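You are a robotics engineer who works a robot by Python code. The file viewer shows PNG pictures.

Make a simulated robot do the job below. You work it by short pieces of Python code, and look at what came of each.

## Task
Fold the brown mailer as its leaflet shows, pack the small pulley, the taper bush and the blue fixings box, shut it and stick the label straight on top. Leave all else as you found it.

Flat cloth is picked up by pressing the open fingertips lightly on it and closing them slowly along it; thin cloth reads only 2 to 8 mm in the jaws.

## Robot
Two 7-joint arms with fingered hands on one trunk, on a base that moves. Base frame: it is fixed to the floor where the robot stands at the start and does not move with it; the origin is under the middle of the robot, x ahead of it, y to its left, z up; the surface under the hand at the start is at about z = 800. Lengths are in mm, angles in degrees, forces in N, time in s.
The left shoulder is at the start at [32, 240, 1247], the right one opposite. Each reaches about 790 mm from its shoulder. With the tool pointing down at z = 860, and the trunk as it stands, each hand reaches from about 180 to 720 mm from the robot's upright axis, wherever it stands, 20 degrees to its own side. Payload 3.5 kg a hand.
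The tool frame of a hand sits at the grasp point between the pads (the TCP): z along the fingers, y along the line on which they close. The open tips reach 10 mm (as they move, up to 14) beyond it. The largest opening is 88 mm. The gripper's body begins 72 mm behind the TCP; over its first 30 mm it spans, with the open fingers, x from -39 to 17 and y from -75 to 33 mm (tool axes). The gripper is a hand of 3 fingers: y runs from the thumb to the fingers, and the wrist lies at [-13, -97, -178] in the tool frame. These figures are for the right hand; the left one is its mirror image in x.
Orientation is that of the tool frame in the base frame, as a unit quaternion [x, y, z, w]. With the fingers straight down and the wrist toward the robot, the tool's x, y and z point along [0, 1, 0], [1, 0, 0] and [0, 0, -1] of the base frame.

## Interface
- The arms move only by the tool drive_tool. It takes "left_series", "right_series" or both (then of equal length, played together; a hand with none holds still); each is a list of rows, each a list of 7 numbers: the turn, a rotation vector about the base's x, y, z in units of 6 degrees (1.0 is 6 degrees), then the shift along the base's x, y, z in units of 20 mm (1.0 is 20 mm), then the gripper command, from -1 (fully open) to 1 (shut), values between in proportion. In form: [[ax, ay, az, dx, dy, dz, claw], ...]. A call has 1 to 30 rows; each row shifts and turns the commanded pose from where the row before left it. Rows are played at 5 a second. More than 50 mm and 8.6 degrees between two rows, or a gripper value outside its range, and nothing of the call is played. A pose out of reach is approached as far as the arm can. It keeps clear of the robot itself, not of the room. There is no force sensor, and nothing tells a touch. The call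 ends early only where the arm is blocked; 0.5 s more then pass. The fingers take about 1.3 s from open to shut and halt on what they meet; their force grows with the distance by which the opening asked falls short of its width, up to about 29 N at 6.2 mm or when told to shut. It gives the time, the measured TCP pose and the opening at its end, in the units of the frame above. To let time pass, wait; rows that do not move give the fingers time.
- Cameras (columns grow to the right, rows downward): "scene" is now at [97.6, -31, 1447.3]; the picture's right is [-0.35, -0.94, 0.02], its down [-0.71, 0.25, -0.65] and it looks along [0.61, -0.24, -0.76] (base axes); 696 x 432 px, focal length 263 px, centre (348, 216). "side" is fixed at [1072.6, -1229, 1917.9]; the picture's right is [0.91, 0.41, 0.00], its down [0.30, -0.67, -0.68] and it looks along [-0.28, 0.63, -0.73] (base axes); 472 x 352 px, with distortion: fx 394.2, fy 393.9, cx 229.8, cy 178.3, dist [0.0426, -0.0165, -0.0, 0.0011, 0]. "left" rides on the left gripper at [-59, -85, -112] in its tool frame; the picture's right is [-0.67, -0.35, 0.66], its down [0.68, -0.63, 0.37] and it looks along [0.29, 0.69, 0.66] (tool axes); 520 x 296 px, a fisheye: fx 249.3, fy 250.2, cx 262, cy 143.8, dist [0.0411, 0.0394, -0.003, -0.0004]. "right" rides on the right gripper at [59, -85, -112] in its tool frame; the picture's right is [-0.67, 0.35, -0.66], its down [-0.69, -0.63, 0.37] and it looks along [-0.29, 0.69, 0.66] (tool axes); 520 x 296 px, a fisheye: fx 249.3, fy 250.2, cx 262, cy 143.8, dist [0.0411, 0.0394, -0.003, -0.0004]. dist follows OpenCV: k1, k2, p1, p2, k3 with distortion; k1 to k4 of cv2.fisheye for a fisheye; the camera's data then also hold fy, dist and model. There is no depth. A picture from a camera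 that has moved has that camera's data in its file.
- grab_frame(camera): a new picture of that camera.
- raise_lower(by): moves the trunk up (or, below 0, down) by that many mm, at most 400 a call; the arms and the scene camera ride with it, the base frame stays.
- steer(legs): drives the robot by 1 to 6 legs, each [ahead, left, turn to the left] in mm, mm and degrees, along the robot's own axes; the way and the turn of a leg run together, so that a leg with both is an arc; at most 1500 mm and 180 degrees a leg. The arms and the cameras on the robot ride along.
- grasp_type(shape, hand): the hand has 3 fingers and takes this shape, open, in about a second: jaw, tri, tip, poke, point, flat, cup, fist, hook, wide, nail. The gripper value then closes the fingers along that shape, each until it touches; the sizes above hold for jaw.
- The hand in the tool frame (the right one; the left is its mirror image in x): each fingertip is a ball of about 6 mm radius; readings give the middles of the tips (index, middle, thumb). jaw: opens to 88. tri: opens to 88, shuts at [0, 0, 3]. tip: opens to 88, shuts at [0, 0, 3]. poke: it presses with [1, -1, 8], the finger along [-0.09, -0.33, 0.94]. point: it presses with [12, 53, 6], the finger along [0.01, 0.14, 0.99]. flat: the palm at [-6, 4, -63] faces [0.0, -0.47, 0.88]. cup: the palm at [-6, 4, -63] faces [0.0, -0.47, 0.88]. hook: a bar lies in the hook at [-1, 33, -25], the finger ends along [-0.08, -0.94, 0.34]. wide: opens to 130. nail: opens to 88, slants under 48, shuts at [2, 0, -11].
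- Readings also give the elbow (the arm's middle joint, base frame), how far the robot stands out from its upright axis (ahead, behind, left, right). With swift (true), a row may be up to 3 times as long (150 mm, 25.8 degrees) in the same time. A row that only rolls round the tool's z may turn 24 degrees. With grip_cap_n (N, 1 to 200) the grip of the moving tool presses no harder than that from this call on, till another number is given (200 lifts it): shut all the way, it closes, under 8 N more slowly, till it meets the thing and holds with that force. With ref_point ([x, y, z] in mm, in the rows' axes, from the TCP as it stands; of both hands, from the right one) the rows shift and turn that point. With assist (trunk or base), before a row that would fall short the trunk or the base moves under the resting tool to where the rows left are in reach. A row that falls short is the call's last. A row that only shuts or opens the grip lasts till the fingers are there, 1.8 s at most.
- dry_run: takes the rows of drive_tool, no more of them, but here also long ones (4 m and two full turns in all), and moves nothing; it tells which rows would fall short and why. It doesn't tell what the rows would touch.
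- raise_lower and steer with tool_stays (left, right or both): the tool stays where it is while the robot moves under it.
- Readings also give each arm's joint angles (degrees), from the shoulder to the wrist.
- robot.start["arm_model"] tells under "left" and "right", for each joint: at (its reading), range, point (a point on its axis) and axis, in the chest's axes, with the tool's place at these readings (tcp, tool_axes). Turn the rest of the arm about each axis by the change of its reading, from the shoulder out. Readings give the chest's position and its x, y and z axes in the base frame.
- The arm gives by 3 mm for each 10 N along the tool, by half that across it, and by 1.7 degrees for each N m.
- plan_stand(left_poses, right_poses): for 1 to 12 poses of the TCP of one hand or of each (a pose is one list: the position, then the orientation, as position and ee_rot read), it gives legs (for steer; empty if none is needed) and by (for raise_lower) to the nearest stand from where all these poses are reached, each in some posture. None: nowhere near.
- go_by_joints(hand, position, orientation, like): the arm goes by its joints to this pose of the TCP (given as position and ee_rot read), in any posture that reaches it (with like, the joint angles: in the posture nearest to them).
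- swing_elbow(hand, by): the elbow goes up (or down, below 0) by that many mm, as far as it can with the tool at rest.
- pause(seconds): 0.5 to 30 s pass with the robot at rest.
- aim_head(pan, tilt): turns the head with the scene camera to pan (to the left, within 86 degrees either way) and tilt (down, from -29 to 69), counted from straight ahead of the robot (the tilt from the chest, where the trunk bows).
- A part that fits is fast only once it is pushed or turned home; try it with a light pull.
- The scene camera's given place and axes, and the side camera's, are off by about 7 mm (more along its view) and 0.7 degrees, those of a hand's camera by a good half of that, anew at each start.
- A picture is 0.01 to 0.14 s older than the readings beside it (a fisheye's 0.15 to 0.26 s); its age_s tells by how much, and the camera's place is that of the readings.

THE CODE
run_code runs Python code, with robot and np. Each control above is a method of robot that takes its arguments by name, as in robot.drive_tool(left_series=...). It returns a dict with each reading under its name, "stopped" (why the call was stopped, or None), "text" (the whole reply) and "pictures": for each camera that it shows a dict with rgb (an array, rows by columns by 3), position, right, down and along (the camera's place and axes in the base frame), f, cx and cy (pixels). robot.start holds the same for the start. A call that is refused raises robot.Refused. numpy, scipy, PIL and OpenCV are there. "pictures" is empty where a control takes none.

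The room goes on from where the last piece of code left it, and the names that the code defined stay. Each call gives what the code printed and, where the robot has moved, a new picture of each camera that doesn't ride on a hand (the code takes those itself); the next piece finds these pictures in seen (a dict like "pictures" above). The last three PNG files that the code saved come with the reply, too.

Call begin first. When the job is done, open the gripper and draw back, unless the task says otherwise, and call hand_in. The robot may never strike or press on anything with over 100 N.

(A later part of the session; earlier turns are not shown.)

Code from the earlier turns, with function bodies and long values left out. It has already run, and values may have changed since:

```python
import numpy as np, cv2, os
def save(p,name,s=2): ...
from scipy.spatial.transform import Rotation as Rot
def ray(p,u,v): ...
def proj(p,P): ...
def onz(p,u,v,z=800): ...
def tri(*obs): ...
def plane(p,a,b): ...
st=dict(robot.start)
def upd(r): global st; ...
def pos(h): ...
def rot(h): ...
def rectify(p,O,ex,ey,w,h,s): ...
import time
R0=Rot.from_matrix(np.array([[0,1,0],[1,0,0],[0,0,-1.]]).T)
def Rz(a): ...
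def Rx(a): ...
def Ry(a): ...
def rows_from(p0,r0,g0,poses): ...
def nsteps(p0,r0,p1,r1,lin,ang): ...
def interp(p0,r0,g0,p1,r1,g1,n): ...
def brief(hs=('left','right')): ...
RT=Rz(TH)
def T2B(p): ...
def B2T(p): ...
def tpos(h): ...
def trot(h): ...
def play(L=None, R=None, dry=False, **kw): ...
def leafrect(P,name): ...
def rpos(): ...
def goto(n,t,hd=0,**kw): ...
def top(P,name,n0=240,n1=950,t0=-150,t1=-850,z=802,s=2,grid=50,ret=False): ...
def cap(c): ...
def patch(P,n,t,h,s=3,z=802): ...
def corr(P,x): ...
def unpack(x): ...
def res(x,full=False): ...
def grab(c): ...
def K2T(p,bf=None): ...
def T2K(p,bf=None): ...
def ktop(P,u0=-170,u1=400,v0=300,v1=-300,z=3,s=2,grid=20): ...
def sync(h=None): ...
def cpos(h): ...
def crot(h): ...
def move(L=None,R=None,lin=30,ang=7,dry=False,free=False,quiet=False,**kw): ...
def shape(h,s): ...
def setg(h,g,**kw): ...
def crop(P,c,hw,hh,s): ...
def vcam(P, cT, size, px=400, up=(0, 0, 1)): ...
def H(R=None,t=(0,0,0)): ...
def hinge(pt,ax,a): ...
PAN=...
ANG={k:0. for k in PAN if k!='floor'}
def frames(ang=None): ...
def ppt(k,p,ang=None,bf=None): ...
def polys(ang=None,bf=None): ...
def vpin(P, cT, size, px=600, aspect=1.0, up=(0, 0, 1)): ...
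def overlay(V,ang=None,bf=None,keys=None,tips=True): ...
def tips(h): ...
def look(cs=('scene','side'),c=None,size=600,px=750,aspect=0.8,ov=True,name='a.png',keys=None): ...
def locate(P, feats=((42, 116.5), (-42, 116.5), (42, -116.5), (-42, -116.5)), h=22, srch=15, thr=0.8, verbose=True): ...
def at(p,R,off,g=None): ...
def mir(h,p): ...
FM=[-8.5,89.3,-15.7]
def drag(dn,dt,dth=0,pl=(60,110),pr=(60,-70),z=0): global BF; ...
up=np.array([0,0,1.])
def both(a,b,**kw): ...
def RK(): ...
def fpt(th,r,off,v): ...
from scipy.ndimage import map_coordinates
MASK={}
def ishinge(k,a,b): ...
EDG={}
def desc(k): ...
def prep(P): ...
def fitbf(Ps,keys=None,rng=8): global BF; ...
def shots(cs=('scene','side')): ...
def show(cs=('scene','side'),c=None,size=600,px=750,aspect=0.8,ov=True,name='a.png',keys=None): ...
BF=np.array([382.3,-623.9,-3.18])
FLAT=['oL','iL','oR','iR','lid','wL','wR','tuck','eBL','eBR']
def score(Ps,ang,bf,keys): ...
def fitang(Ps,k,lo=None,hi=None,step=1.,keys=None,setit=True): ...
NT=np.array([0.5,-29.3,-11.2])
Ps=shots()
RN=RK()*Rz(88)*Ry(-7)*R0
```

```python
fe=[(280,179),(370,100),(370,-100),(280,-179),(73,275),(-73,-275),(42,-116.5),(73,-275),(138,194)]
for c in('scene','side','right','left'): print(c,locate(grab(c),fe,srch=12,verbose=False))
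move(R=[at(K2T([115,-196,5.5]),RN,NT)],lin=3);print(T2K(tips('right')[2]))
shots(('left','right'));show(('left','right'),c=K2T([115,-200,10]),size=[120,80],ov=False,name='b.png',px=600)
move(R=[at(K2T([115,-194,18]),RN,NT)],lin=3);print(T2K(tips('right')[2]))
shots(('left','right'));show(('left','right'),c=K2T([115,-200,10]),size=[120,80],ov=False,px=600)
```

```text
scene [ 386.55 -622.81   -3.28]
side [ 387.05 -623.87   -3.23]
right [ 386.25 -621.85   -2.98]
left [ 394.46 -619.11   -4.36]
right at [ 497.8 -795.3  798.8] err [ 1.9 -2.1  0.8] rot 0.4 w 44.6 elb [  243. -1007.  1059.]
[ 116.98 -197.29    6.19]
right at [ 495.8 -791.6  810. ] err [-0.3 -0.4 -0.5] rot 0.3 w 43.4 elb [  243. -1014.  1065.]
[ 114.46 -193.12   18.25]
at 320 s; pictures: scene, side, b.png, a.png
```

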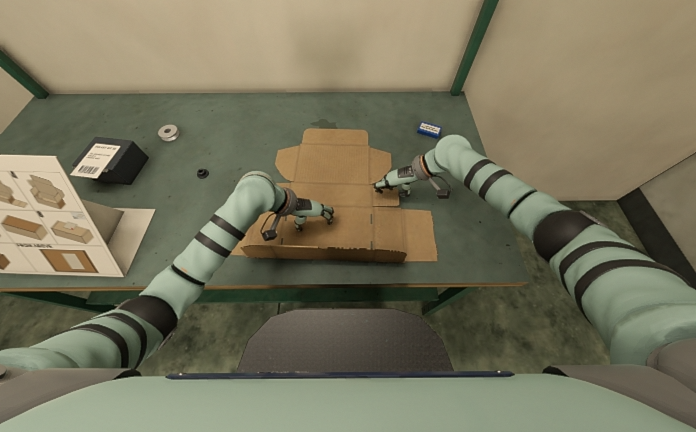

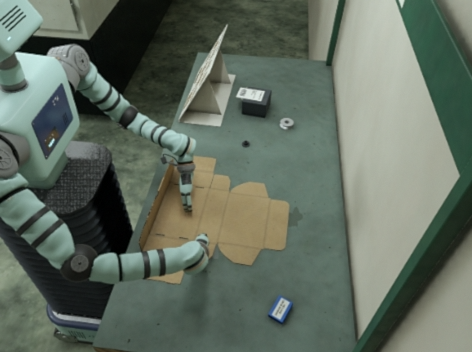

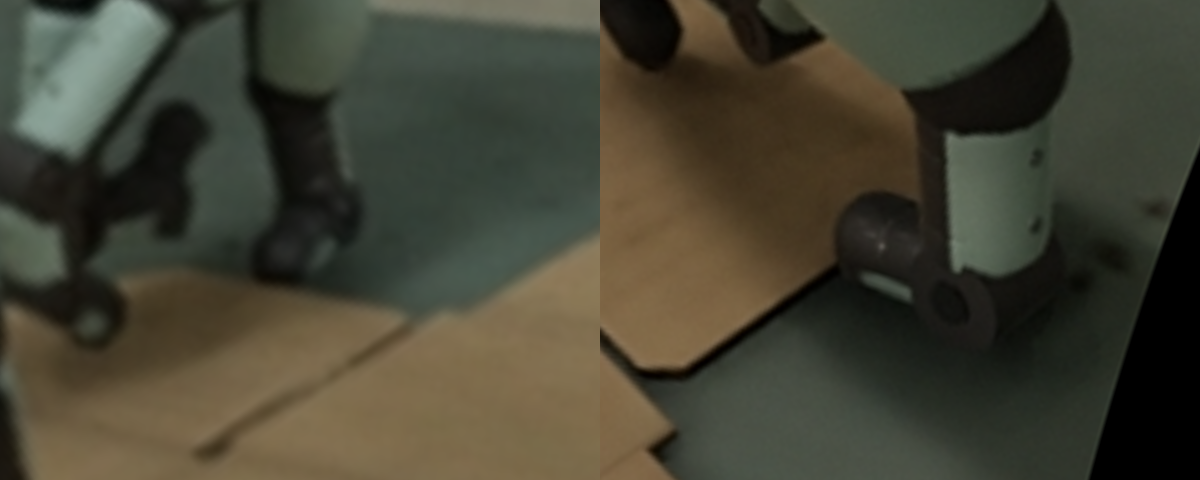

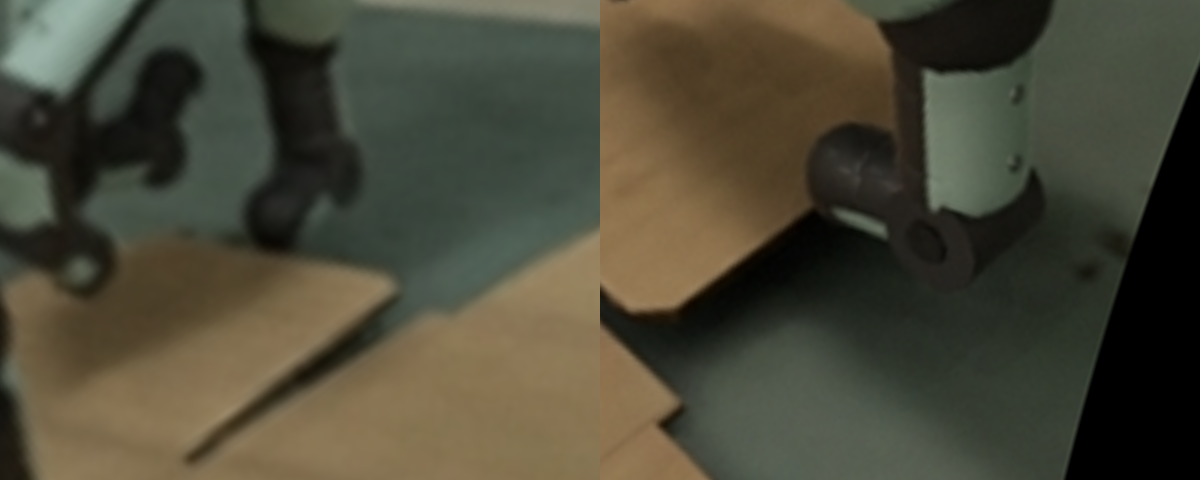

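```python
fe=[(280,179),(370,100),(370,-100),(280,-179),(73,275),(-73,-275),(42,-116.5),(73,-275),(138,194)]
def reloc(cs=('scene','side'),fe_=None,srch=14):
    global BF
    rs=[locate(grab(c),fe_ or fe,srch=srch,verbose=False) for c in cs];print('loc',rs)
    rs=[r for r in rs if r is not None]
    if rs: BF=np.mean(rs,0)
B1=BF.copy();reloc()
Ps=shots(('right','left'));print(fitang(Ps[:1],'eBR',0,25,setit=False),fitang(Ps[1:],'eBR',0,25,setit=False))
move(R=[at(K2T([115,-196,9],B1),RN,NT),at(K2T([115,-215,9],B1),RN,NT),at(K2T([115,-225,30],B1),RN,NT)],lin=5)
Ps=shots(('right','left'));print(fitang(Ps[:1],'eBR',-5,25,setit=False),fitang(Ps[1:],'eBR',-5,25,setit=False))
show(('left','right'),c=K2T([115,-180,5]),size=[120,120],ov=False,px=600)
```

```text
loc [array([ 385.89, -617.11,   -2.29]), array([ 385.52, -616.69,   -2.4 ])]
eBR: 5(8) 0(3) eBR: 8(9) 2(3)
right at [ 496.1 -820.6  822.8] err [1.8 1.5 0.3] rot 0.3 w 43.8 elb [  236. -1035.  1069.]
eBR: 4(11) eBR: 2(17) 23(-0)
at 322 s; pictures: scene, side, a.png
```

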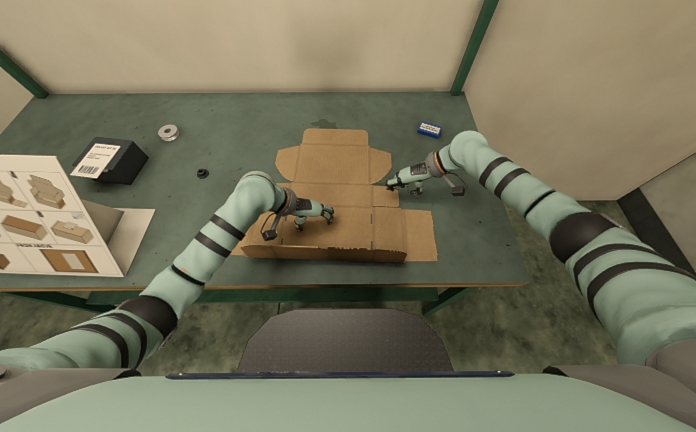

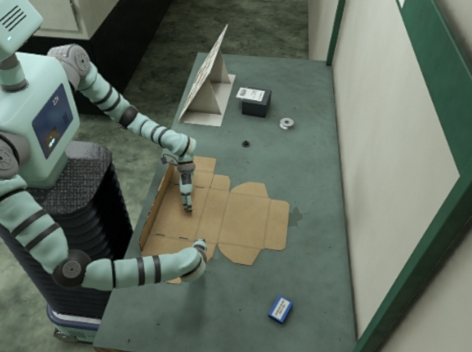

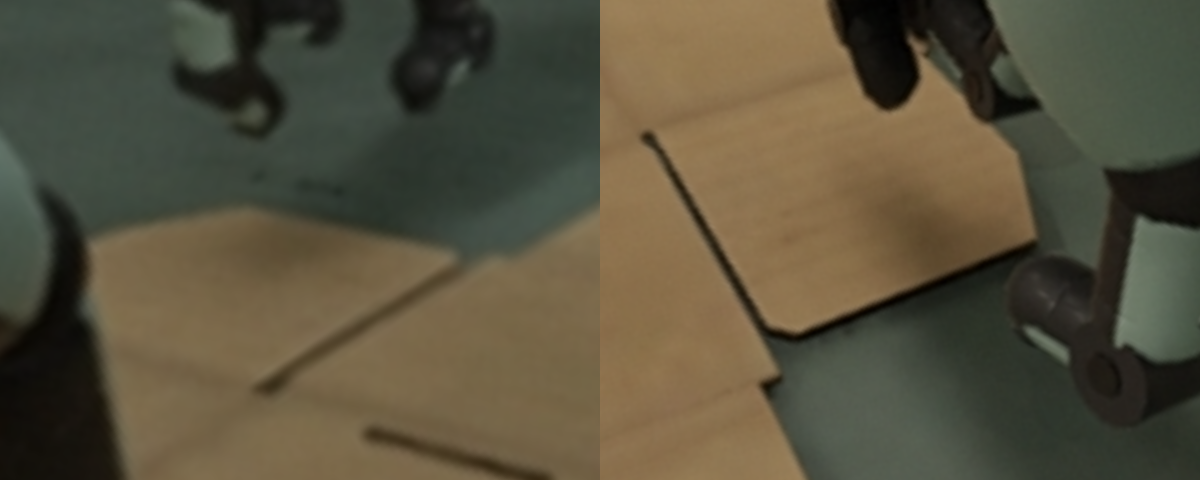

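```python
ANG['eBR']=3
move(R=[(K2T([60,-220,140]),RK()*Rz(40)*R0)],quiet=True,free=True)
shape('right','jaw')
RJ=RK()*R0;TH_=np.array([0.3,-50,1.3]);IX=np.array([5.5,49,2])
move(R=[(K2T([-76,-175,130]),RJ),(K2T([-76,-175,58]),RJ)],free=True)
def earpt(al,d,off,side=-1,wall='F',z=55):
    a=np.radians(al);sg=1 if wall=='F' else -1
    ub=-sg*(79+ (z-1.5)/np.tan(np.radians(ANG[wall])))
    return K2T([ub+sg*(d*np.sin(a)-off*np.cos(a)),side*(120+d*np.cos(a)+off*np.sin(a)),z])
def meas(k,lo,hi,cs=('scene','side')):
    Ps=shots(cs);return fitang(Ps,k,lo,hi)
move(R=[at(earpt(a,55,7.5),RJ,TH_) for a in range(0,36,5)],lin=10);print(meas('eFR',0,60))
move(R=[(K2T([-70,-175,58]),RJ)],lin=10,quiet=True);print('rest',meas('eFR',-10,60))
move(R=[at(earpt(a,55,-7.5),RJ,IX) for a in range(25,-1,-5)],lin=10);print(meas('eFR',-20,30))
move(R=[(K2T([-70,-175,58]),RJ)],lin=10,quiet=True);print('rest',meas('eFR',-10,60))
show(c=K2T([-70,-150,40]),size=300,px=600)
```

```text
right at [ 302.9 -788.7  857. ] err [ 0.3 -0.1 -1. ] rot 0.4 w 87.6 elb [  145. -1076.  1022.]
right at [ 375.2 -784.8  855.3] err [-2.7  1.6 -1. ] rot 0.4 w 87.6 elb [  182. -1065.  1044.]
eFR: 12(16) 0(13)
rest eFR: 6(23) 20(2)
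right at [ 259.8 -792.4  855.3] err [-0.9  0.1 -1.7] rot 0.2 w 83.4 elb [  110. -1084.  1015.]
eFR: 2(11) -6(8)
rest eFR: -1(13) -10(5)
at 336 s; pictures: scene, side, a.png
```

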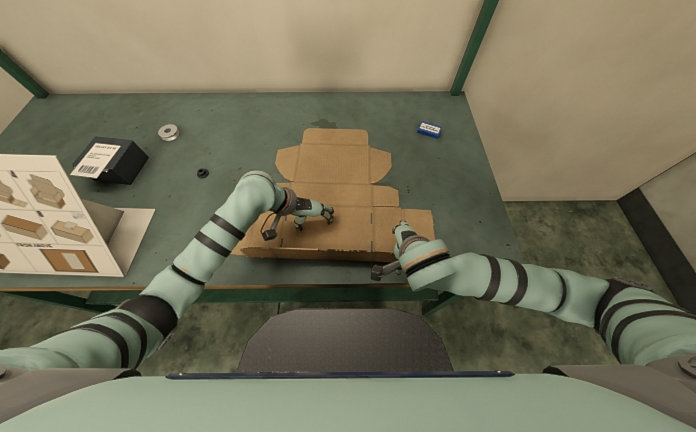

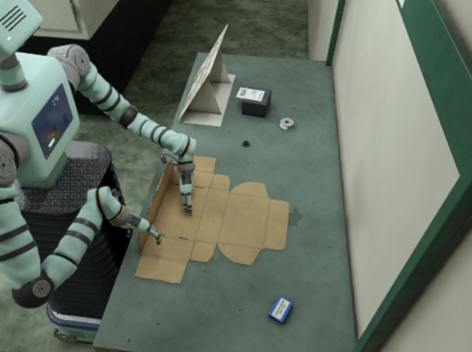

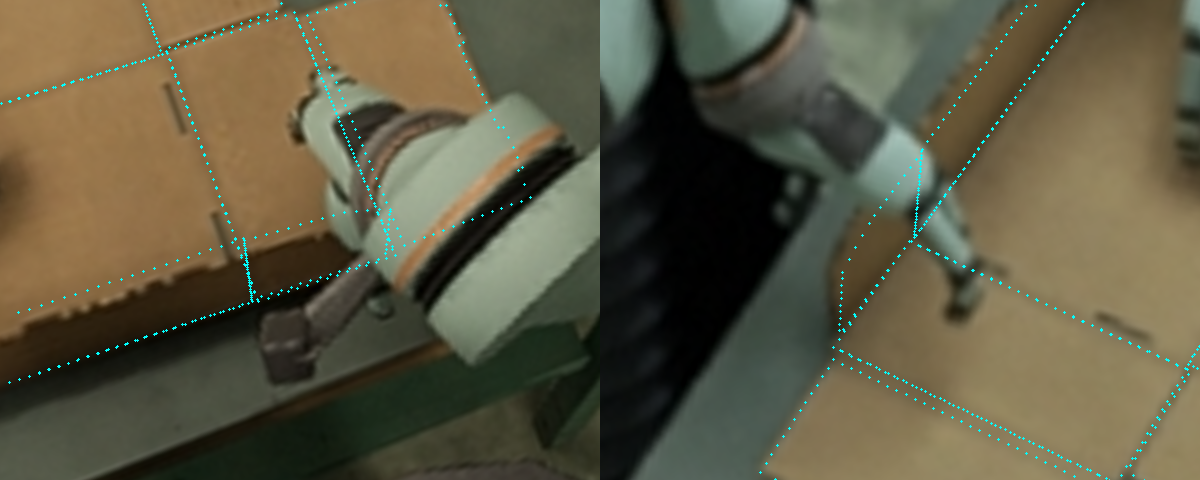

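```python
move(R=[(K2T([-70,-175,130]),RJ),(K2T([-70,-290,170]),RK()*Rz(50)*R0)],quiet=True,free=True)
reloc()
Ps=shots(('scene','side','right'));ANG['eFR']=0
print(fitang(Ps,'F',70,100,keys=['F','eFL']),fitang(Ps,'eFR',-15,40),fitang(Ps,'eFL',-15,40))
show(('scene','right'),c=K2T([-70,-100,40]),size=350,px=700)
```

```text
>> right hand out of reach, approached as far as the arm can: row 7 (row 7: the arm would meet the robot's body; short by 7.0 mm and 3.0 degrees)
right at [ 305.9 -838.9  949.1] err [  1.9  64.9 -20.9] rot 27.8 w 83.4 elb [  -1. -880.  945.]
loc [array([ 386.14, -616.9 ,   -2.26]), array([ 385.51, -616.09,   -2.33])]
F: 85(67) 70(20) eFR: -1(43) -15(1) eFL: 0(13) -6(9)
at 338 s; pictures: scene, side, a.png
```

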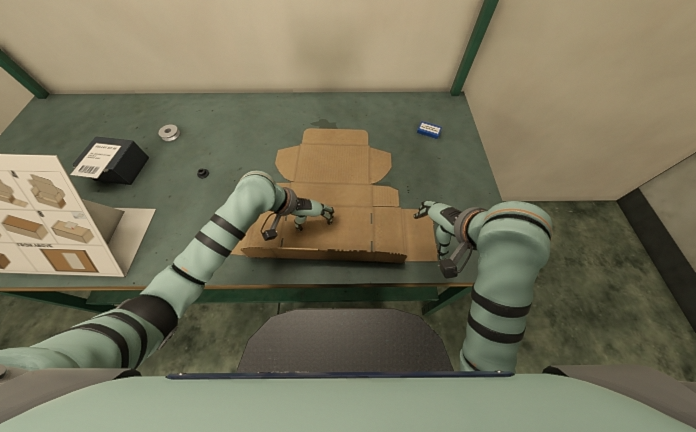

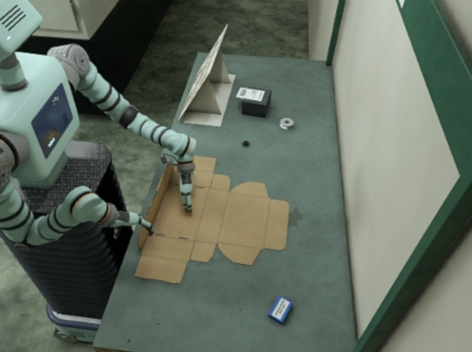

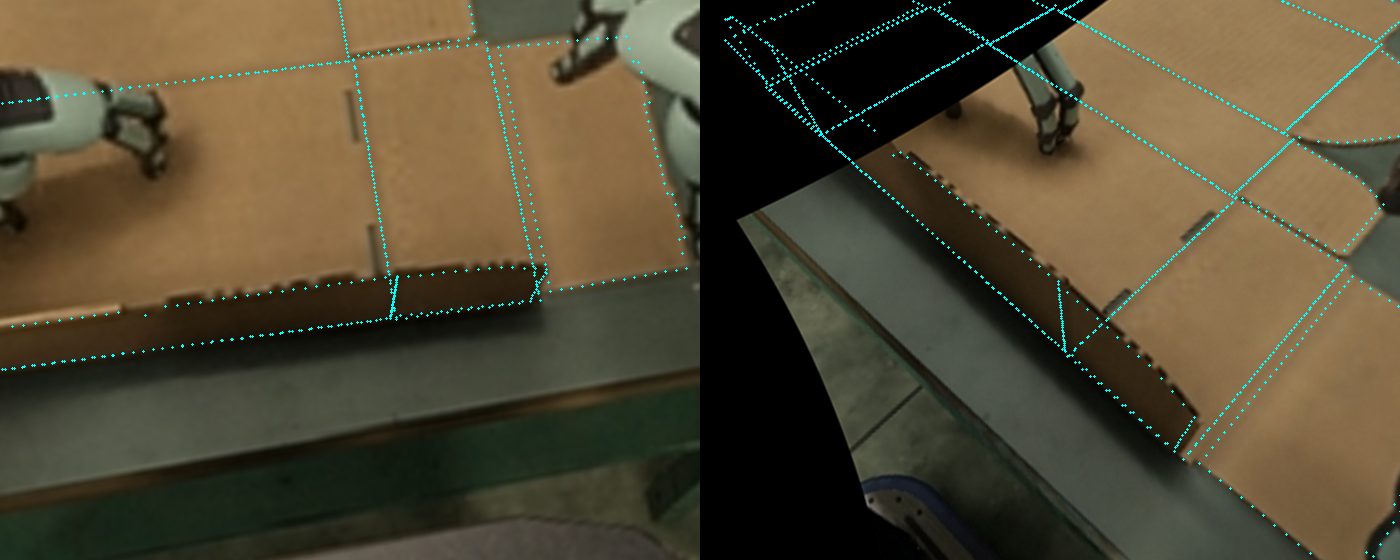

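```python
ANG['eFR']=0;ANG['eFL']=0
move(R=[(K2T([30,-250,150]),RK()*Rz(30)*R0),(K2T([150,-230,130]),RK()*Rz(70)*R0)],quiet=True,free=True)
shape('right','nail');setg('right',0.0)
move(L=[(cpos('left')+up*20,),(K2T([38,10,30]),RK()*Rz(-70)*R0),(K2T([38,10,20]),)],quiet=True,free=True)
move(L=[(K2T([38,10,7.5]),)],lin=6)
RN=RK()*Rz(80)*Ry(-7)*R0
move(R=[at(K2T([240,-195,60]),RN,NT)],dry=True)
move(R=[at(K2T([240,-195,60]),RN,NT),at(K2T([240,-195,20]),RN,NT)],free=True)
reloc(('side','right'),[(280,179),(370,100),(370,-100),(280,-179),(73,275),(-73,-275),(158,-115),(310,-110)])
```

```text
left at [ 423.  -607.9  812.1] err [-1.2  0.1  4.6] rot 0.5 w 63.8 elb [ 157. -367.  981.]
right hand would fall short: row 4, 5 (row 4: the arm is stretched; short by 7.0 mm and 1.0 degrees; the last pose is in reach with the trunk moved by -150.0 mm; with assist the robot looks for a place from which the rows are in reach)
right fingertips at the last pose, as now bent (base frame): [[819.0, -558.0, 864.0], [830.0, -592.0, 889.0], [823.0, -614.0, 858.0]]
>> right hand out of reach, approached as far as the arm can: row 4 (row 4: the arm is stretched; short by 8.0 mm and 1.0 degrees)
right at [ 600.3 -806.5  868.9] err [-24.5 -15.2  56.4] rot 2.8 w 43.9 elb [ 319. -907. 1152.]
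loc [array([ 385.68, -616.02,   -2.32]), array([ 382.38, -614.4 ,   -2.62])]
at 346 s; pictures: scene, side
```

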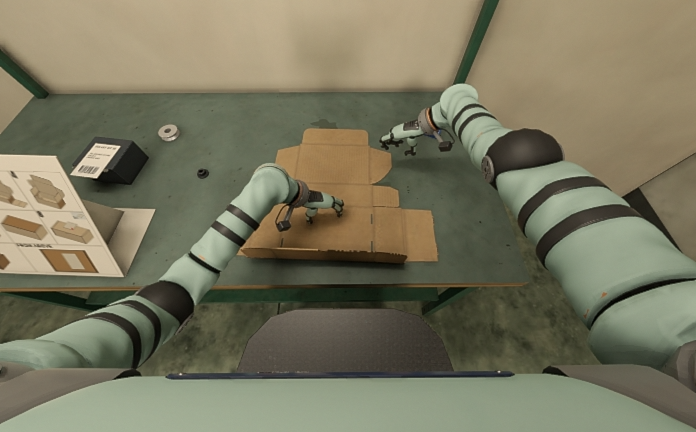

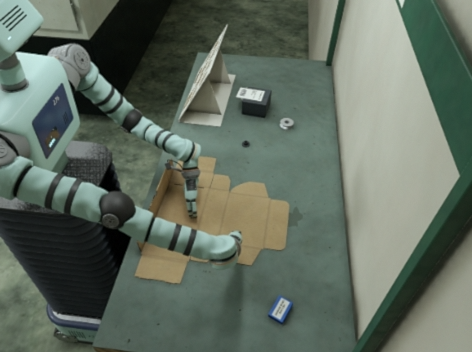

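```python
BF=np.array([385.7,-616.3,-2.3])
move(L=[(cpos('left')+up*40,)],quiet=True)
r=upd(robot.raise_lower(by=-130,tool_stays='both'));sync();print(r['text'][-700:]);print(B2T(st['left_elbow']),B2T(st['right_elbow']))
upd(robot.aim_head(pan=0,tilt=52))
move(R=[at(K2T([240,-195,60]),RN,NT),at(K2T([240,-195,6]),RN,NT)],dry=True)
```

```text
7, -87.8, -11.6]
left_elbow: [257.3, -299.1, 984.5]
right_position: [805.3, -605.9, 868.0]
right_ee_rot: [-0.015, 0.999, 0.046, 0.0]
right_width: 43.9
right_shape: nail
right_fingertips: [[1.4, 27.9, -9.7], [-6.8, -2.9, -40.0], [1.4, -29.7, -11.1]]
right_joint angles: [71.1, 13.5, 3.8, 1.6, 80.8, -77.9, -73.0]
right_elbow: [568.2, -776.9, 1166.1]
right hand out of reach, approached as far as the arm can: row 1
trunk travel left (down, up): [-316.0, 138.0]
robot x, y, heading: [177.1, -640.4, 16.6]
stands out: [645.0, 254.0, 378.0, 306.0]
chest position: [167.4, -646.3, 1242.5]
chest axes: [[0.957, 0.2848, -0.0548], [-0.2853, 0.9585, 0.0], [0.0525, 0.0156, 0.9985]]
head pan, tilt: [0.0, 58.1]
[ 163.01 -359.29  984.5 ] [ 327.31 -905.15 1166.1 ]
right hand would fall short: row 1, 2, 3, 4 (row 1: the arm is stretched; short by 14.0 mm and 1.0 degrees; the last pose is in reach with the trunk moved by -150.0 mm; with assist the robot looks for a place from which the rows are in reach)
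right fingertips at the last pose, as now bent (base frame): [[817.0, -558.0, 813.0], [827.0, -591.0, 838.0], [821.0, -614.0, 807.0]]
at 349 s; pictures: scene, side
```

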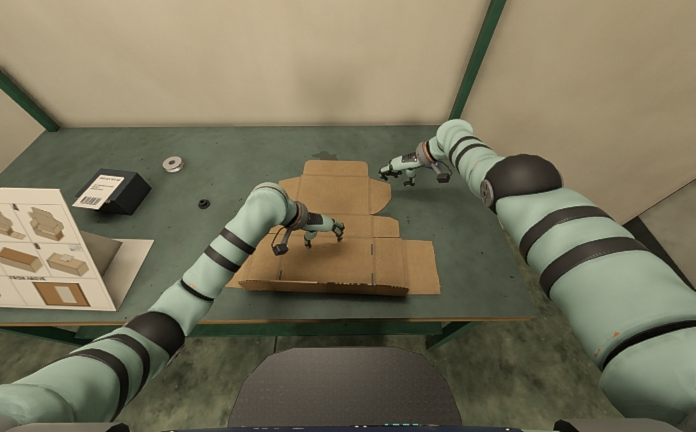

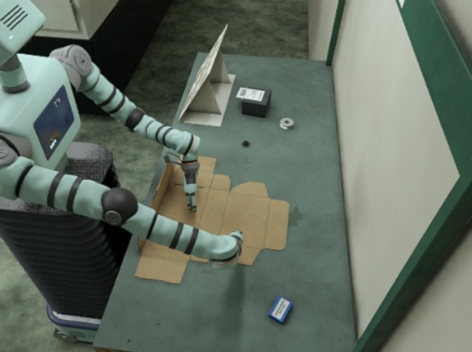

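```python
move(R=[at(K2T([90,-220,120]),RK()*Rz(60)*R0,NT)],L=[(cpos('left')+up*50,)],free=True)
r=upd(robot.raise_lower(by=-140,tool_stays='both'));sync();print(st['chest position'],st['chest axes'],st['stands out'],st['trunk travel left (down, up)']);print(B2T(st['left_elbow']),B2T(st['right_elbow']))
move(R=[at(K2T([240,-195,60]),RN,NT),at(K2T([240,-195,6]),RN,NT)],dry=True)
```

```text
>> right hand out of reach, approached as far as the arm can: row 1 (row 1: joint 4 at its end (1 is at the shoulder); short by 27.0 mm and 4.0 degrees)
left at [ 423.  -609.9  859.5] err [ -0.5  -0.8 -38.4] rot 0.0 w 65.4 elb [ 168. -354.  987.]
right at [ 602.5 -807.5  868.1] err [119.6   7.8 -40.7] rot 18.5 w 43.9 elb [ 326. -908. 1165.]
[168.8, -645.8, 1239.5] [[0.957, 0.2848, -0.0556], [-0.2853, 0.9584, 0.0], [0.0533, 0.0159, 0.9985]] [646.0, 254.0, 381.0, 306.0] [-315.0, 139.0]
[ 169.87 -355.78  985.2 ] [ 326.75 -904.57 1165.3 ]
right hand would fall short: row 1, 2, 3, 4 (row 1: the arm is stretched; short by 13.0 mm and 1.0 degrees; the last pose is in reach with the trunk moved by -150.0 mm; with assist the robot looks for a place from which the rows are in reach)
right fingertips at the last pose, as now bent (base frame): [[817.0, -558.0, 814.0], [827.0, -592.0, 839.0], [820.0, -614.0, 808.0]]
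at 350 s; pictures: scene, side
```

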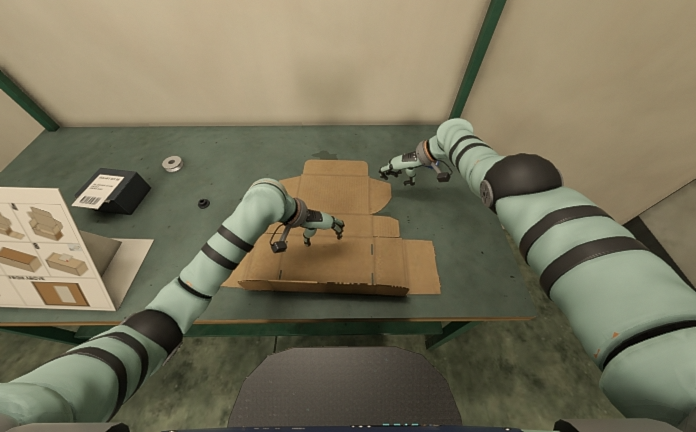

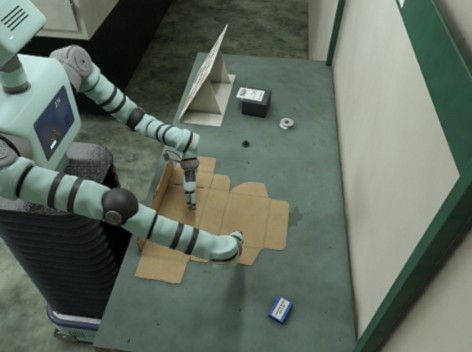

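```python
upd(robot.raise_lower(by=80));sync()
def gj(h,p,R,like=None):
    a=dict(hand=h,position=[float(x) for x in T2B(p)],orientation=[float(x) for x in (RT*R).as_quat()])
    if like is not None: a['like']=like
    r=upd(robot.go_by_joints(**a));sync(h);print(h,tpos(h),st[h+'_joint angles'],B2T(st[h+'_elbow']).round(0));return r
gj('right',K2T([60,-230,190]),RK()*Rz(55)*R0,like=[45,40,0,90,70,-90,0])
r=upd(robot.raise_lower(by=-210,tool_stays='both'));sync();print(st['chest position'],st['chest axes'],st['stands out'],st['trunk travel left (down, up)']);print(B2T(st['left_elbow']),B2T(st['right_elbow']),tpos('left'))
move(R=[at(K2T([240,-195,60]),RN,NT),at(K2T([240,-195,6]),RN,NT)],dry=True)
```

```text
right [ 436.79 -850.37  990.  ] [22.8, 39.5, -23.4, 104.7, 81.4, -82.9, 6.3] [  145. -1079.  1113.]
[206.8, -635.1, 1107.6] [[0.9406, 0.28, -0.1922], [-0.2853, 0.9584, 0.0004], [0.1843, 0.0544, 0.9814]] [485.0, 254.0, 476.0, 552.0] [-185.0, 269.0]
[ 308.79 -264.08 1019.5 ] [  244.56 -1143.61  1032.4 ] [ 422.99 -611.81  939.6 ]
every row is in reach
right fingertips at the last pose, as now bent (base frame): [[820.0, -557.0, 812.0], [830.0, -590.0, 837.0], [824.0, -613.0, 806.0]]
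at 358 s; pictures: scene, side
```

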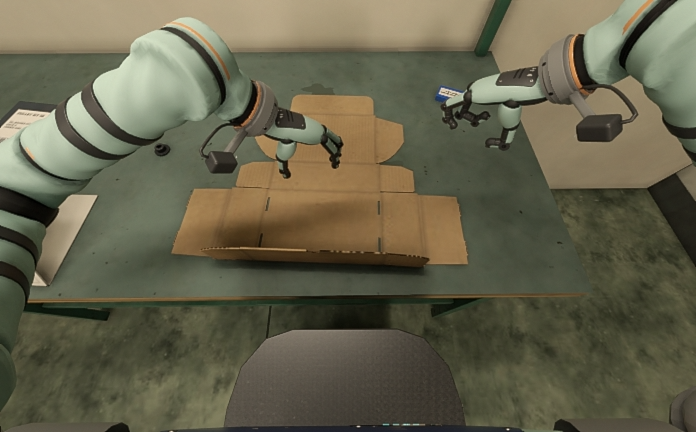

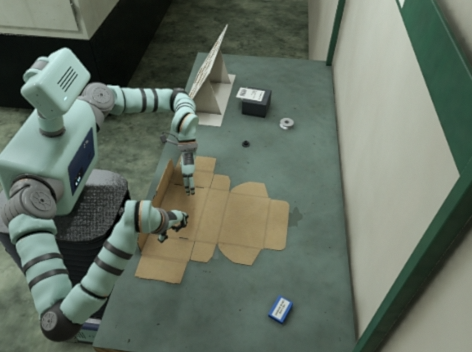

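```python
reloc(('scene','side'))
move(L=[(K2T([38,10,22]),RK()*Rz(-65)*R0)],R=[at(K2T([245,-197,60]),RN,NT),at(K2T([245,-197,20]),RN,NT)],free=True)
move(L=[(K2T([38,10,7.5]),)],R=[at(K2T([245,-197,5.5]),RN,NT)],lin=6)
move(R=[at(K2T([245,-182,5.5]),RN,NT)],lin=3)
def bpt(th,r,v,off=0):
    t=np.radians(th);return K2T([79+r*np.cos(t)+off*np.sin(t),v,1.5+r*np.sin(t)-off*np.cos(t)])
move(R=[at(bpt(th,166,-182+min(th,8)*0.3,-4),RK()*Ry(-th)*Rz(80)*Ry(-7)*R0,NT) for th in range(1,15)],lin=4)
Ps=shots(('scene','side','right'))
print(fitang(Ps,'B',0,25,keys=['B','eBL','eBR']),fitang(Ps,'lid',-5,25,keys=['lid','tuck','wL']),fitang(Ps,'wR',-5,40))
show(('side','right'),c=K2T([200,-120,20]),size=[400,250],px=700)
```

```text
loc [array([ 385.76, -617.12,   -2.17]), array([ 385.45, -616.09,   -2.32])]
left at [ 422.4 -607.8  821.1] err [-1.6  0.3 -0.9] rot 0.2 w 65.4 elb [ 268. -262.  942.]
right at [ 631.4 -794.1  813.7] err [ 1.7 -0.7  1.2] rot 0.3 w 43.9 elb [ 335. -972.  960.]
left at [ 424.2 -608.7  811.7] err [ 0.2 -0.6  4.2] rot 0.7 w 64.8 elb [ 264. -266.  934.]
right at [ 631.3 -794.   799.1] err [ 1.7 -0.6  1.1] rot 0.3 w 43.9 elb [ 335. -969.  956.]
right at [ 631.  -780.3  799.3] err [ 0.7 -1.8  1.3] rot 0.3 w 44.4 elb [ 336. -960.  959.]
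right at [ 628.3 -775.8  836.7] err [ 2.2  0.  -2.9] rot 0.4 w 42.4 elb [ 312. -988.  934.]
B: 2(17) lid: -2(113) 23(25) wR: 4(50) 37(-13)
at 368 s; pictures: scene, side, a.png
```

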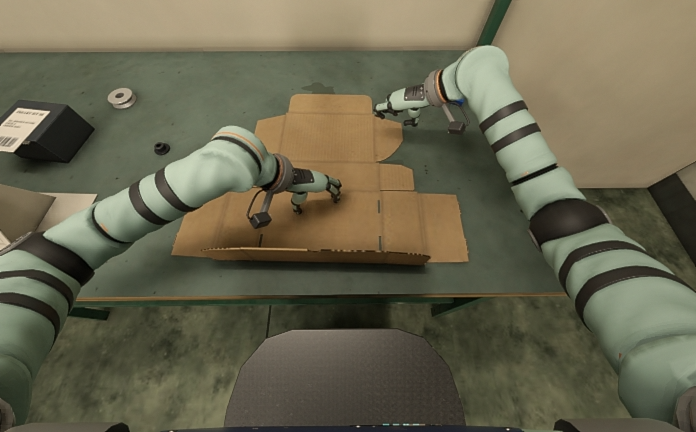

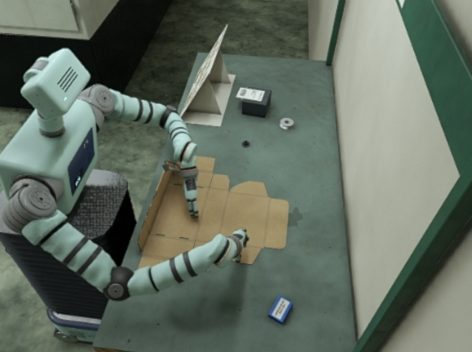

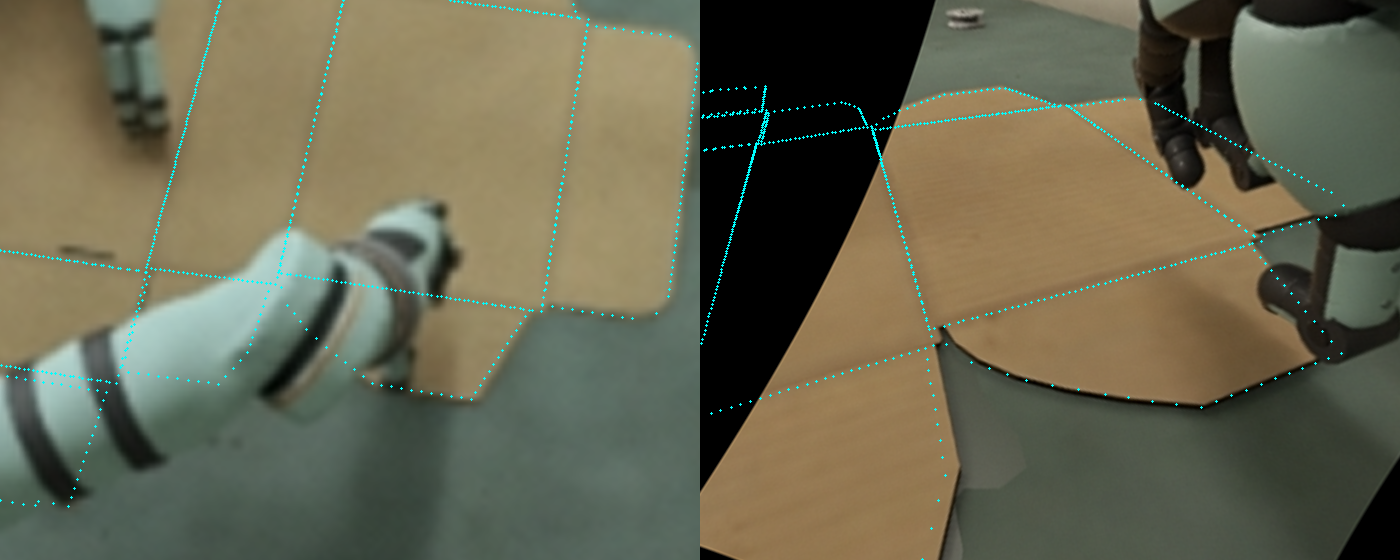

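```python
ANG['B']=0;ANG['lid']=0;print(fitang(Ps[2:],'wR',-5,40))
move(R=[at(K2T([245,-200,45]),RN,NT),at(K2T([245,-198,12]),RN,NT)],lin=15,free=True,quiet=True)
move(R=[at(K2T([245,-196,5.5]),RN,NT),at(K2T([245,-183,5.5]),RN,NT)],lin=4)
RN2=RK()*Rz(80)*Ry(-20)*R0
move(R=[at(K2T([245,-178,9]),RK()*Rz(80)*Ry(-12)*R0,NT),at(K2T([245,-170,12]),RN2,NT)],lin=3)
Ps=shots(('scene','side','right'))
print(fitang(Ps,'wR',-5,40))
show(('side','right'),c=K2T([220,-150,20]),size=[300,200],px=600,ov=False)
```

```text
wR: 7(20) -3(4)
right at [ 629.9 -779.3  798.1] err [-0.3  0.1  0.1] rot 0.2 w 43.6 elb [ 336. -961.  961.]
right at [ 630.4 -765.8  811.9] err [-0.5 -0.3  0.4] rot 0.3 w 43.3 elb [ 324. -963.  942.]
wR: 13(12) 24(10)
at 373 s; pictures: scene, side, a.png
```

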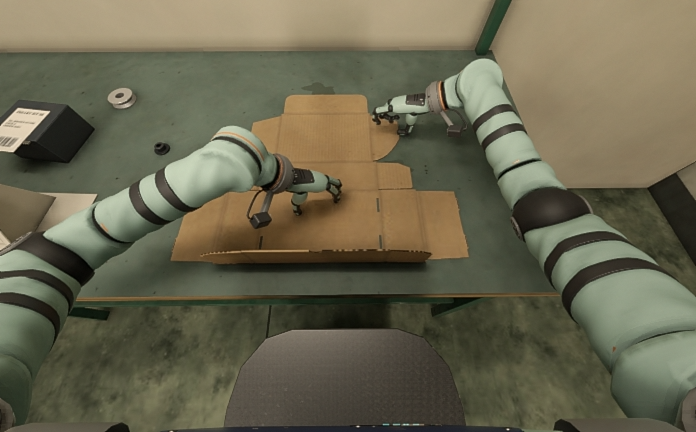

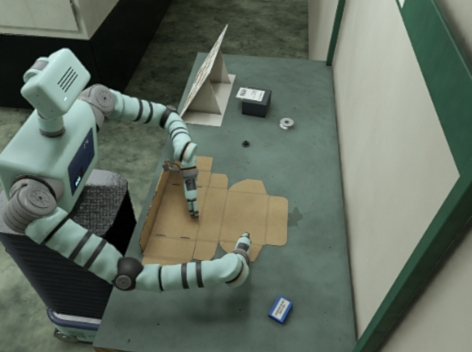

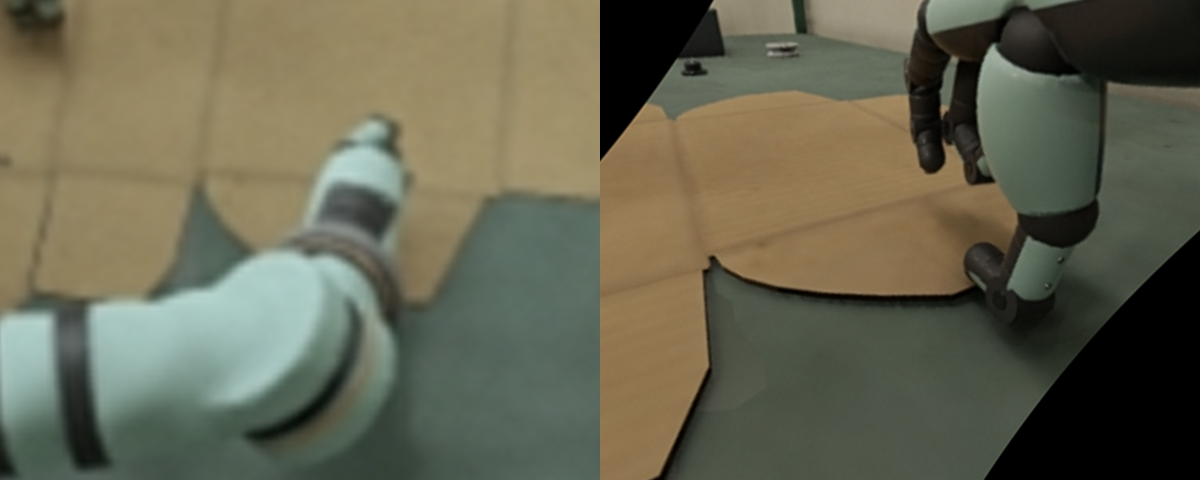

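```python
fe=[(280,179),(370,100),(370,-100),(73,275),(-73,-275),(-73,275),(73,-275),(138,194),(138,-194)]
reloc(('scene','side'),srch=22)
print(T2K(tips('right')[2]))
Ps=shots(('scene','side','right'));print(fitang(Ps,'wR',-5,40))
p0=T2K(cpos('right')+crot('right').apply(NT));print(p0)
a0=np.degrees(np.arctan2(p0[2]-1.5,-p0[1]-111.5));r0=np.hypot(p0[2]-1.5,-p0[1]-111.5);print(a0,r0)
wp=[]
for k,a in enumerate(np.arange(a0+3,48,3)):
    rr=r0-min(k*0.4,2.5);wp.append(at(K2T([p0[0],-111.5-rr*np.cos(np.radians(a)),1.5+rr*np.sin(np.radians(a))]),RK()*Rz(80)*Ry(-20+min(k,10))*R0,NT))
move(R=wp,lin=5)
Ps=shots(('scene','side','right'))
print(fitang(Ps,'B',0,25,keys=['B','eBL','eBR']),fitang(Ps,'lid',-5,25,keys=['lid','tuck','wL']),fitang(Ps,'wR',-5,60))
show(('side','right'),c=K2T([220,-150,20]),size=[300,200],px=600)
```

```text
loc [array([ 384.2 , -616.76,    0.39]), array([ 381.37, -617.02,    0.05])]
[ 238.77 -179.44   13.71]
wR: 6(31) 33(-11)
[ 240.27 -180.12   12.  ]
8.699781827852163 69.41824904713721
right at [ 630.9 -741.6  844.3] err [ 1.5  0.6 -0.8] rot 0.3 w 43.4 elb [ 347. -951.  973.]
B: 6(19) lid: 17(41) -5(40) wR: -5(11) 0(11)
at 376 s; pictures: scene, side, a.png
```

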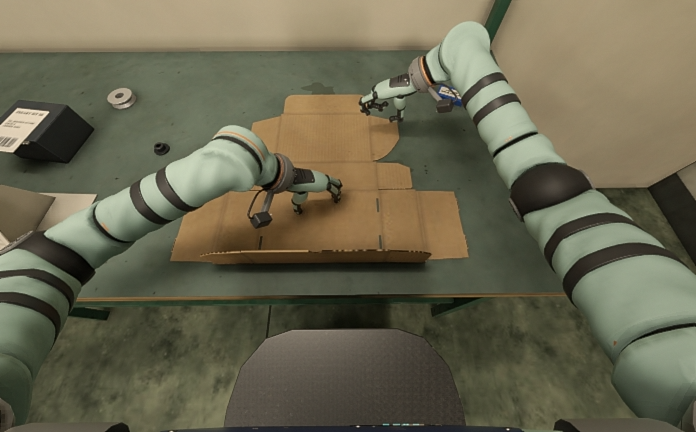

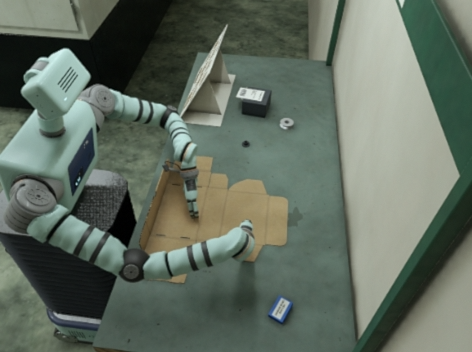

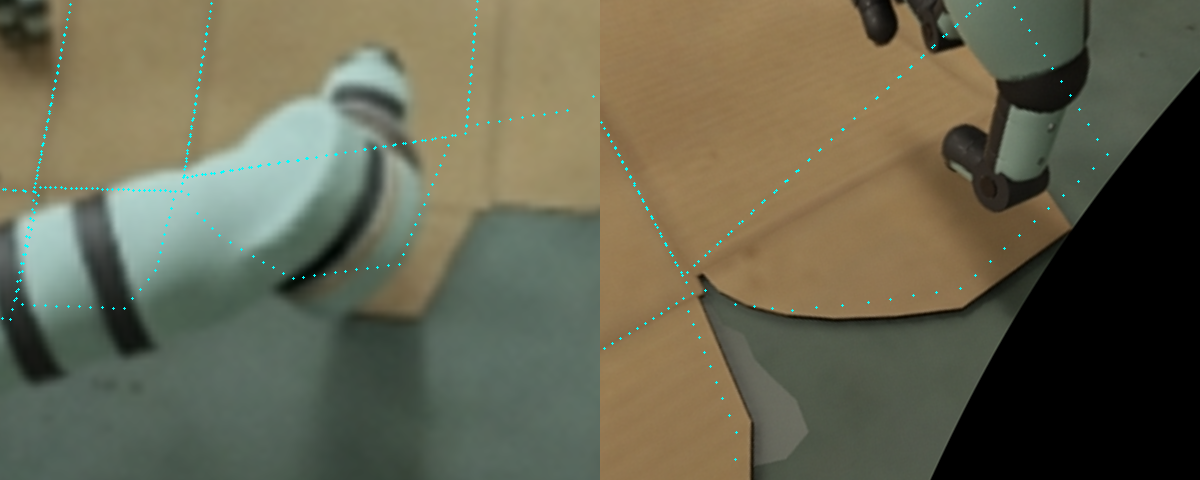

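```python
ANG['B']=0;ANG['lid']=0;ANG['wR']=6
def unit(v): v=np.array(v,float);return v/np.linalg.norm(v)
def hand_R(f,p):
    f=unit(f);p=np.array(p,float);p=unit(p-f*(p@f))
    ft=unit([0,0.86,0.51]);pt=np.array([0,-ft[2],ft[1]])
    return Rot.from_matrix(np.c_[f,p,np.cross(f,p)]@np.c_[ft,pt,np.cross(ft,pt)].T)
def palmup(th,sl,inp):
    # th panel angle, sl slope into the panel normal, inp in-plane yaw (finger toward larger r if >0)
    f=np.array([np.sin(np.radians(inp))*np.cos(np.radians(sl)),np.cos(np.radians(inp))*np.cos(np.radians(sl)),-np.sin(np.radians(sl))])
    return RK()*Ry(-th)*hand_R(f,[0,0,1])
move(R=[at(K2T([150,-240,120]),RN,NT)],quiet=True,free=True)
move(L=[(cpos('left')+up*30,),(K2T([-20,40,130]),RK()*Rz(-30)*R0)],quiet=True,free=True)
shape('right','flat')
def pose7(w): return [float(x) for x in list(T2B(w[0]))+list((RT*w[1]).as_quat())]
tests=[at(bpt(0,130,-120,8),palmup(0,25,20),FM),at(bpt(45,100,-90,8),palmup(45,10,0),FM),at(bpt(90,62,-80,8),palmup(90,-5,-25),FM),at(bpt(140,62,-80,8),palmup(140,-20,-10),FM)]
for w in tests:
    r=robot.plan_stand(right_poses=[pose7(w)]);print(r['text'][:300])
print(robot.plan_stand(right_poses=[pose7(w) for w in tests])['text'][:300])
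move(R=[(K2T([100,-260,170]),palmup(140,-20,-10)),(K2T([100,-260,170]),palmup(90,-5,-25)),(K2T([130,-260,140]),palmup(45,10,0)),at(bpt(0,130,-220,-10),palmup(0,25,20),FM)],dry=True,lin=150,ang=30)
```

```text
>> left hand out of reach, approached as far as the arm can: row 7 (row 7: joint 4 at its end (1 is at the shoulder); short by 8.0 mm and 3.0 degrees)
left at [ 369.7 -579.8  920.8] err [ 7.1 -2.8 -9.2] rot 2.6 w 64.1 elb [ 269. -301.  912.]
legs: []
by: -100.0
legs: []
by: -100.0
legs: []
by: -100.0
legs: []
by: 0.0
legs: []
by: -100.0
right hand would fall short: row 3, 4, 5, 6, 7, 8 (row 3: joint 5 at its end (1 is at the shoulder); short by 2.0 mm and 25.0 degrees; another posture of the arm reaches the last pose; with assist the robot looks for a place from which the rows are in reach)
right fingertips at the last pose, as now bent (base frame): [[820.0, -644.0, 820.0], [803.0, -635.0, 814.0], [850.0, -683.0, 835.0]]
at 380 s; pictures: scene, side
```

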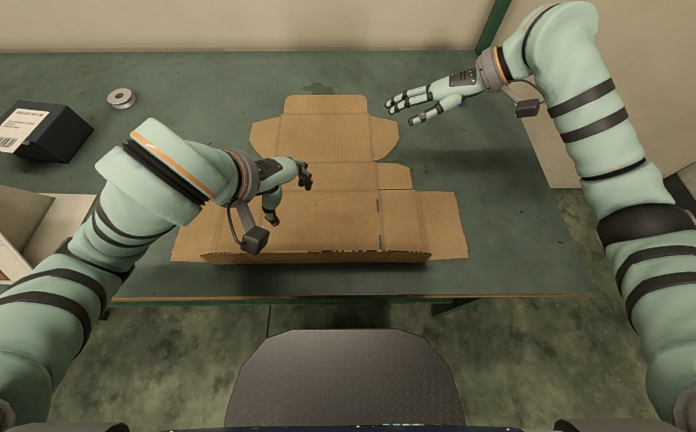

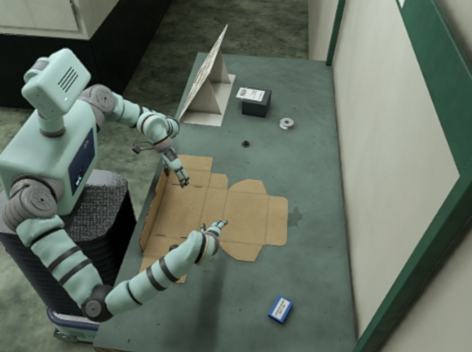

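```python
AM=robot.start['arm_model']
def rodr(a,t):
    K=np.array([[0,-a[2],a[1]],[a[2],0,-a[0]],[-a[1],a[0],0]]);return np.eye(3)+np.sin(t)*K+(1-np.cos(t))*K@K
ARM={h:dict(q0=np.array(AM[h]['at']),lim=np.array(AM[h]['range']),pt=np.array(AM[h]['point']),ax=np.array([unit(a) for a in AM[h]['axis']]),tcp=np.array(AM[h]['tcp']),R=Rot.from_matrix(np.array(AM[h]['tool_axes']).T).as_matrix()) for h in AM}
def fk(h,q):
    A=ARM[h];R=np.eye(3);t=np.zeros(3);P=[];Z=[]
    for i in range(7):
        P.append(R@A['pt'][i]+t);Z.append(R@A['ax'][i]);Ri=rodr(A['ax'][i],np.radians(q[i]-A['q0'][i]))
        t=R@(A['pt'][i]-Ri@A['pt'][i])+t;R=R@Ri
    return R@A['tcp']+t,R@A['R'],np.array(P),np.array(Z)
def chest_now(): return B2T(st['chest position']),RT.inv().as_matrix()@Rot.from_matrix(np.array(st['chest axes']).T).as_matrix()
def chest_at(n,t,z,hd=0):
    fwd=np.interp(z,[930,1107.6,1246,1380],[90,30,-13,-30]);pit=np.interp(z,[930,1107.6,1246,1380],[24,11,2.9,0])
    return np.array([n,t,0])+Rz(hd).apply([fwd,0,z]),(Rz(hd)*Ry(pit)).as_matrix()
def ik(h,p,R,q,ch,it=60):
    c,M=ch;pt=M.T@(np.array(p)-c);Rt=M.T@R.as_matrix();q=np.array(q,float);lo,hi=ARM[h]['lim'].T;lo=lo+2;hi=hi-2;lo[3]=12
    for _ in range(it):
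        x,Rr,P,Z=fk(h,q);e=np.r_[pt-x,200*Rot.from_matrix(Rt@Rr.T).as_rotvec()]
        J=np.vstack([np.cross(Z,x-P).T,200*Z.T]);act=np.ones(7,bool)
        for _2 in range(2):
            Ja=J*act;dq=np.degrees(Ja.T@np.linalg.solve(Ja@Ja.T+25*np.eye(6),e))
            bad=((q+dq>hi)&(dq>0)&(q>hi-.5))|((q+dq<lo)&(dq<0)&(q<lo+.5))
            if not bad.any(): break
            act&=~bad
        dq*=min(1,20/(np.abs(dq).max()+1e-9));q=np.clip(q+dq,lo,hi)
        if np.linalg.norm(e)<0.5: break
    return q,np.linalg.norm(e),P@M.T+c
rng=np.random.default_rng(0)
def iks(h,p,R,ch,n=14):
    out=[];lo,hi=ARM[h]['lim'].T
    for k in range(n):
        q0=np.array([rng.uniform(0,70),rng.uniform(15,70),rng.uniform(-50,20),rng.uniform(50,120),rng.uniform(-120,120),rng.choice([-1,1])*rng.uniform(30,130),rng.uniform(-120,120)])
        q,e,P=ik(h,p,R,q0,ch,40)
        if e<2 and P[3,2]>870: out.append((np.minimum(q-lo,hi-q).min(),q,P[3],P[5]))
    out.sort(key=lambda x:-x[0]);return out
for h in('left','right'):
    x,Rr,P,Z=fk(h,st[h+'_joint angles']);c,M=chest_now();print(M@x+c,tpos(h),M@P[3]+c,B2T(st[h+'_elbow']),'wrist in tool',Rr.T@(P[5]-x),Rr.T@(P[6]-x),Rr.T@Z[6])
print(rpos(),chest_now()[0])
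t0=time.time()
for ch,nm in((chest_at(-10,-665,1107),'now'),(chest_at(-10,-665,1010),'low')):
  for w in tests:
    o=iks('right',w[0],w[1],ch);print(nm,len(o),[(round(a[0]),a[1].round(0),a[2].round(0)) for a in o[:2]])
print(time.time()-t0)
```

```text
[ 367.48 -578.88  921.61] [ 370.03 -579.86  920.3 ] [ 270.47 -300.51  911.05] [ 268.05 -300.09  911.9 ] wrist in tool [  12.65  -96.94 -177.83] [  12.65  -63.81 -133.9 ] [ 0.  -0.6 -0.8]
[ 540.79 -825.71  914.  ] [ 541.26 -826.95  911.7 ] [  293.7  -1062.38   963.24] [  290.48 -1061.39   964.  ] wrist in tool [ -12.7   -96.89 -177.94] [ -12.74  -63.81 -133.98] [-0.   0.6  0.8]
[  -9.76 -664.37    0.3 ] [  22.13 -667.54 1105.5 ]
now 7 [(59, array([  39.,   36.,  -26.,   73.,  -63.,   57., -107.]), array([  235., -1045.,   893.])), (39, array([  54.,   51.,  -62.,   74.,  -10.,   46., -133.]), array([  275., -1084.,   971.]))]
now 12 [(22, array([  89.,   45., -125.,   65.,   15.,  103.,  139.]), array([  356., -1017.,  1076.])), (18, array([ 76.,  49., -99.,  66.,  -1.,  93., 154.]), array([  331., -1050.,  1037.]))]
now 12 [(34, array([  94.,   55., -109.,   82.,  -23.,   80.,  138.]), array([  342., -1050.,  1123.])), (25, array([ 84.,  56., -94.,  82., -36.,  82., 147.]), array([  331., -1067.,  1091.]))]
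now 12 [(46, array([  39.,   38.,  -23.,   98., -118.,  111.,  126.]), array([  237., -1054.,   901.])), (44, array([ 66.,  62., -69.,  99., -68.,  70., 128.]), array([  287., -1109.,  1042.]))]
low 2 [(4, array([  66.,   69.,  -64.,   98., -160.,  -33.,   69.]), array([  294., -1132.,   941.])), (2, array([ 51.,  60., -39.,  97., 162., -35., 100.]), array([  271., -1122.,   876.]))]
low 9 [(31, array([ 104.,   65., -116.,   91., -115.,  -85.,   21.]), array([  354., -1080.,  1044.])), (6, array([  66.,   63.,  -58.,   91., -158.,  -72.,   46.]), array([  308., -1115.,   925.]))]
low 9 [(10, array([ 118.,   67., -116.,   99., -154.,  -77.,    9.]), array([  344., -1075.,  1101.])), (7, array([ 114.,   68., -111.,   99., -157.,  -77.,   11.]), array([  343., -1081.,  1091.]))]
low 9 [(30, array([ 71.,  71., -53., 114., -70.,  75., 142.]), array([  299., -1134.,   969.])), (30, array([ 75.,  73., -59., 114., -66.,  72., 141.]), array([  301., -1135.,   985.]))]
1.0653436183929443
at 380 s; pictures: none, as the robot has not moved
```

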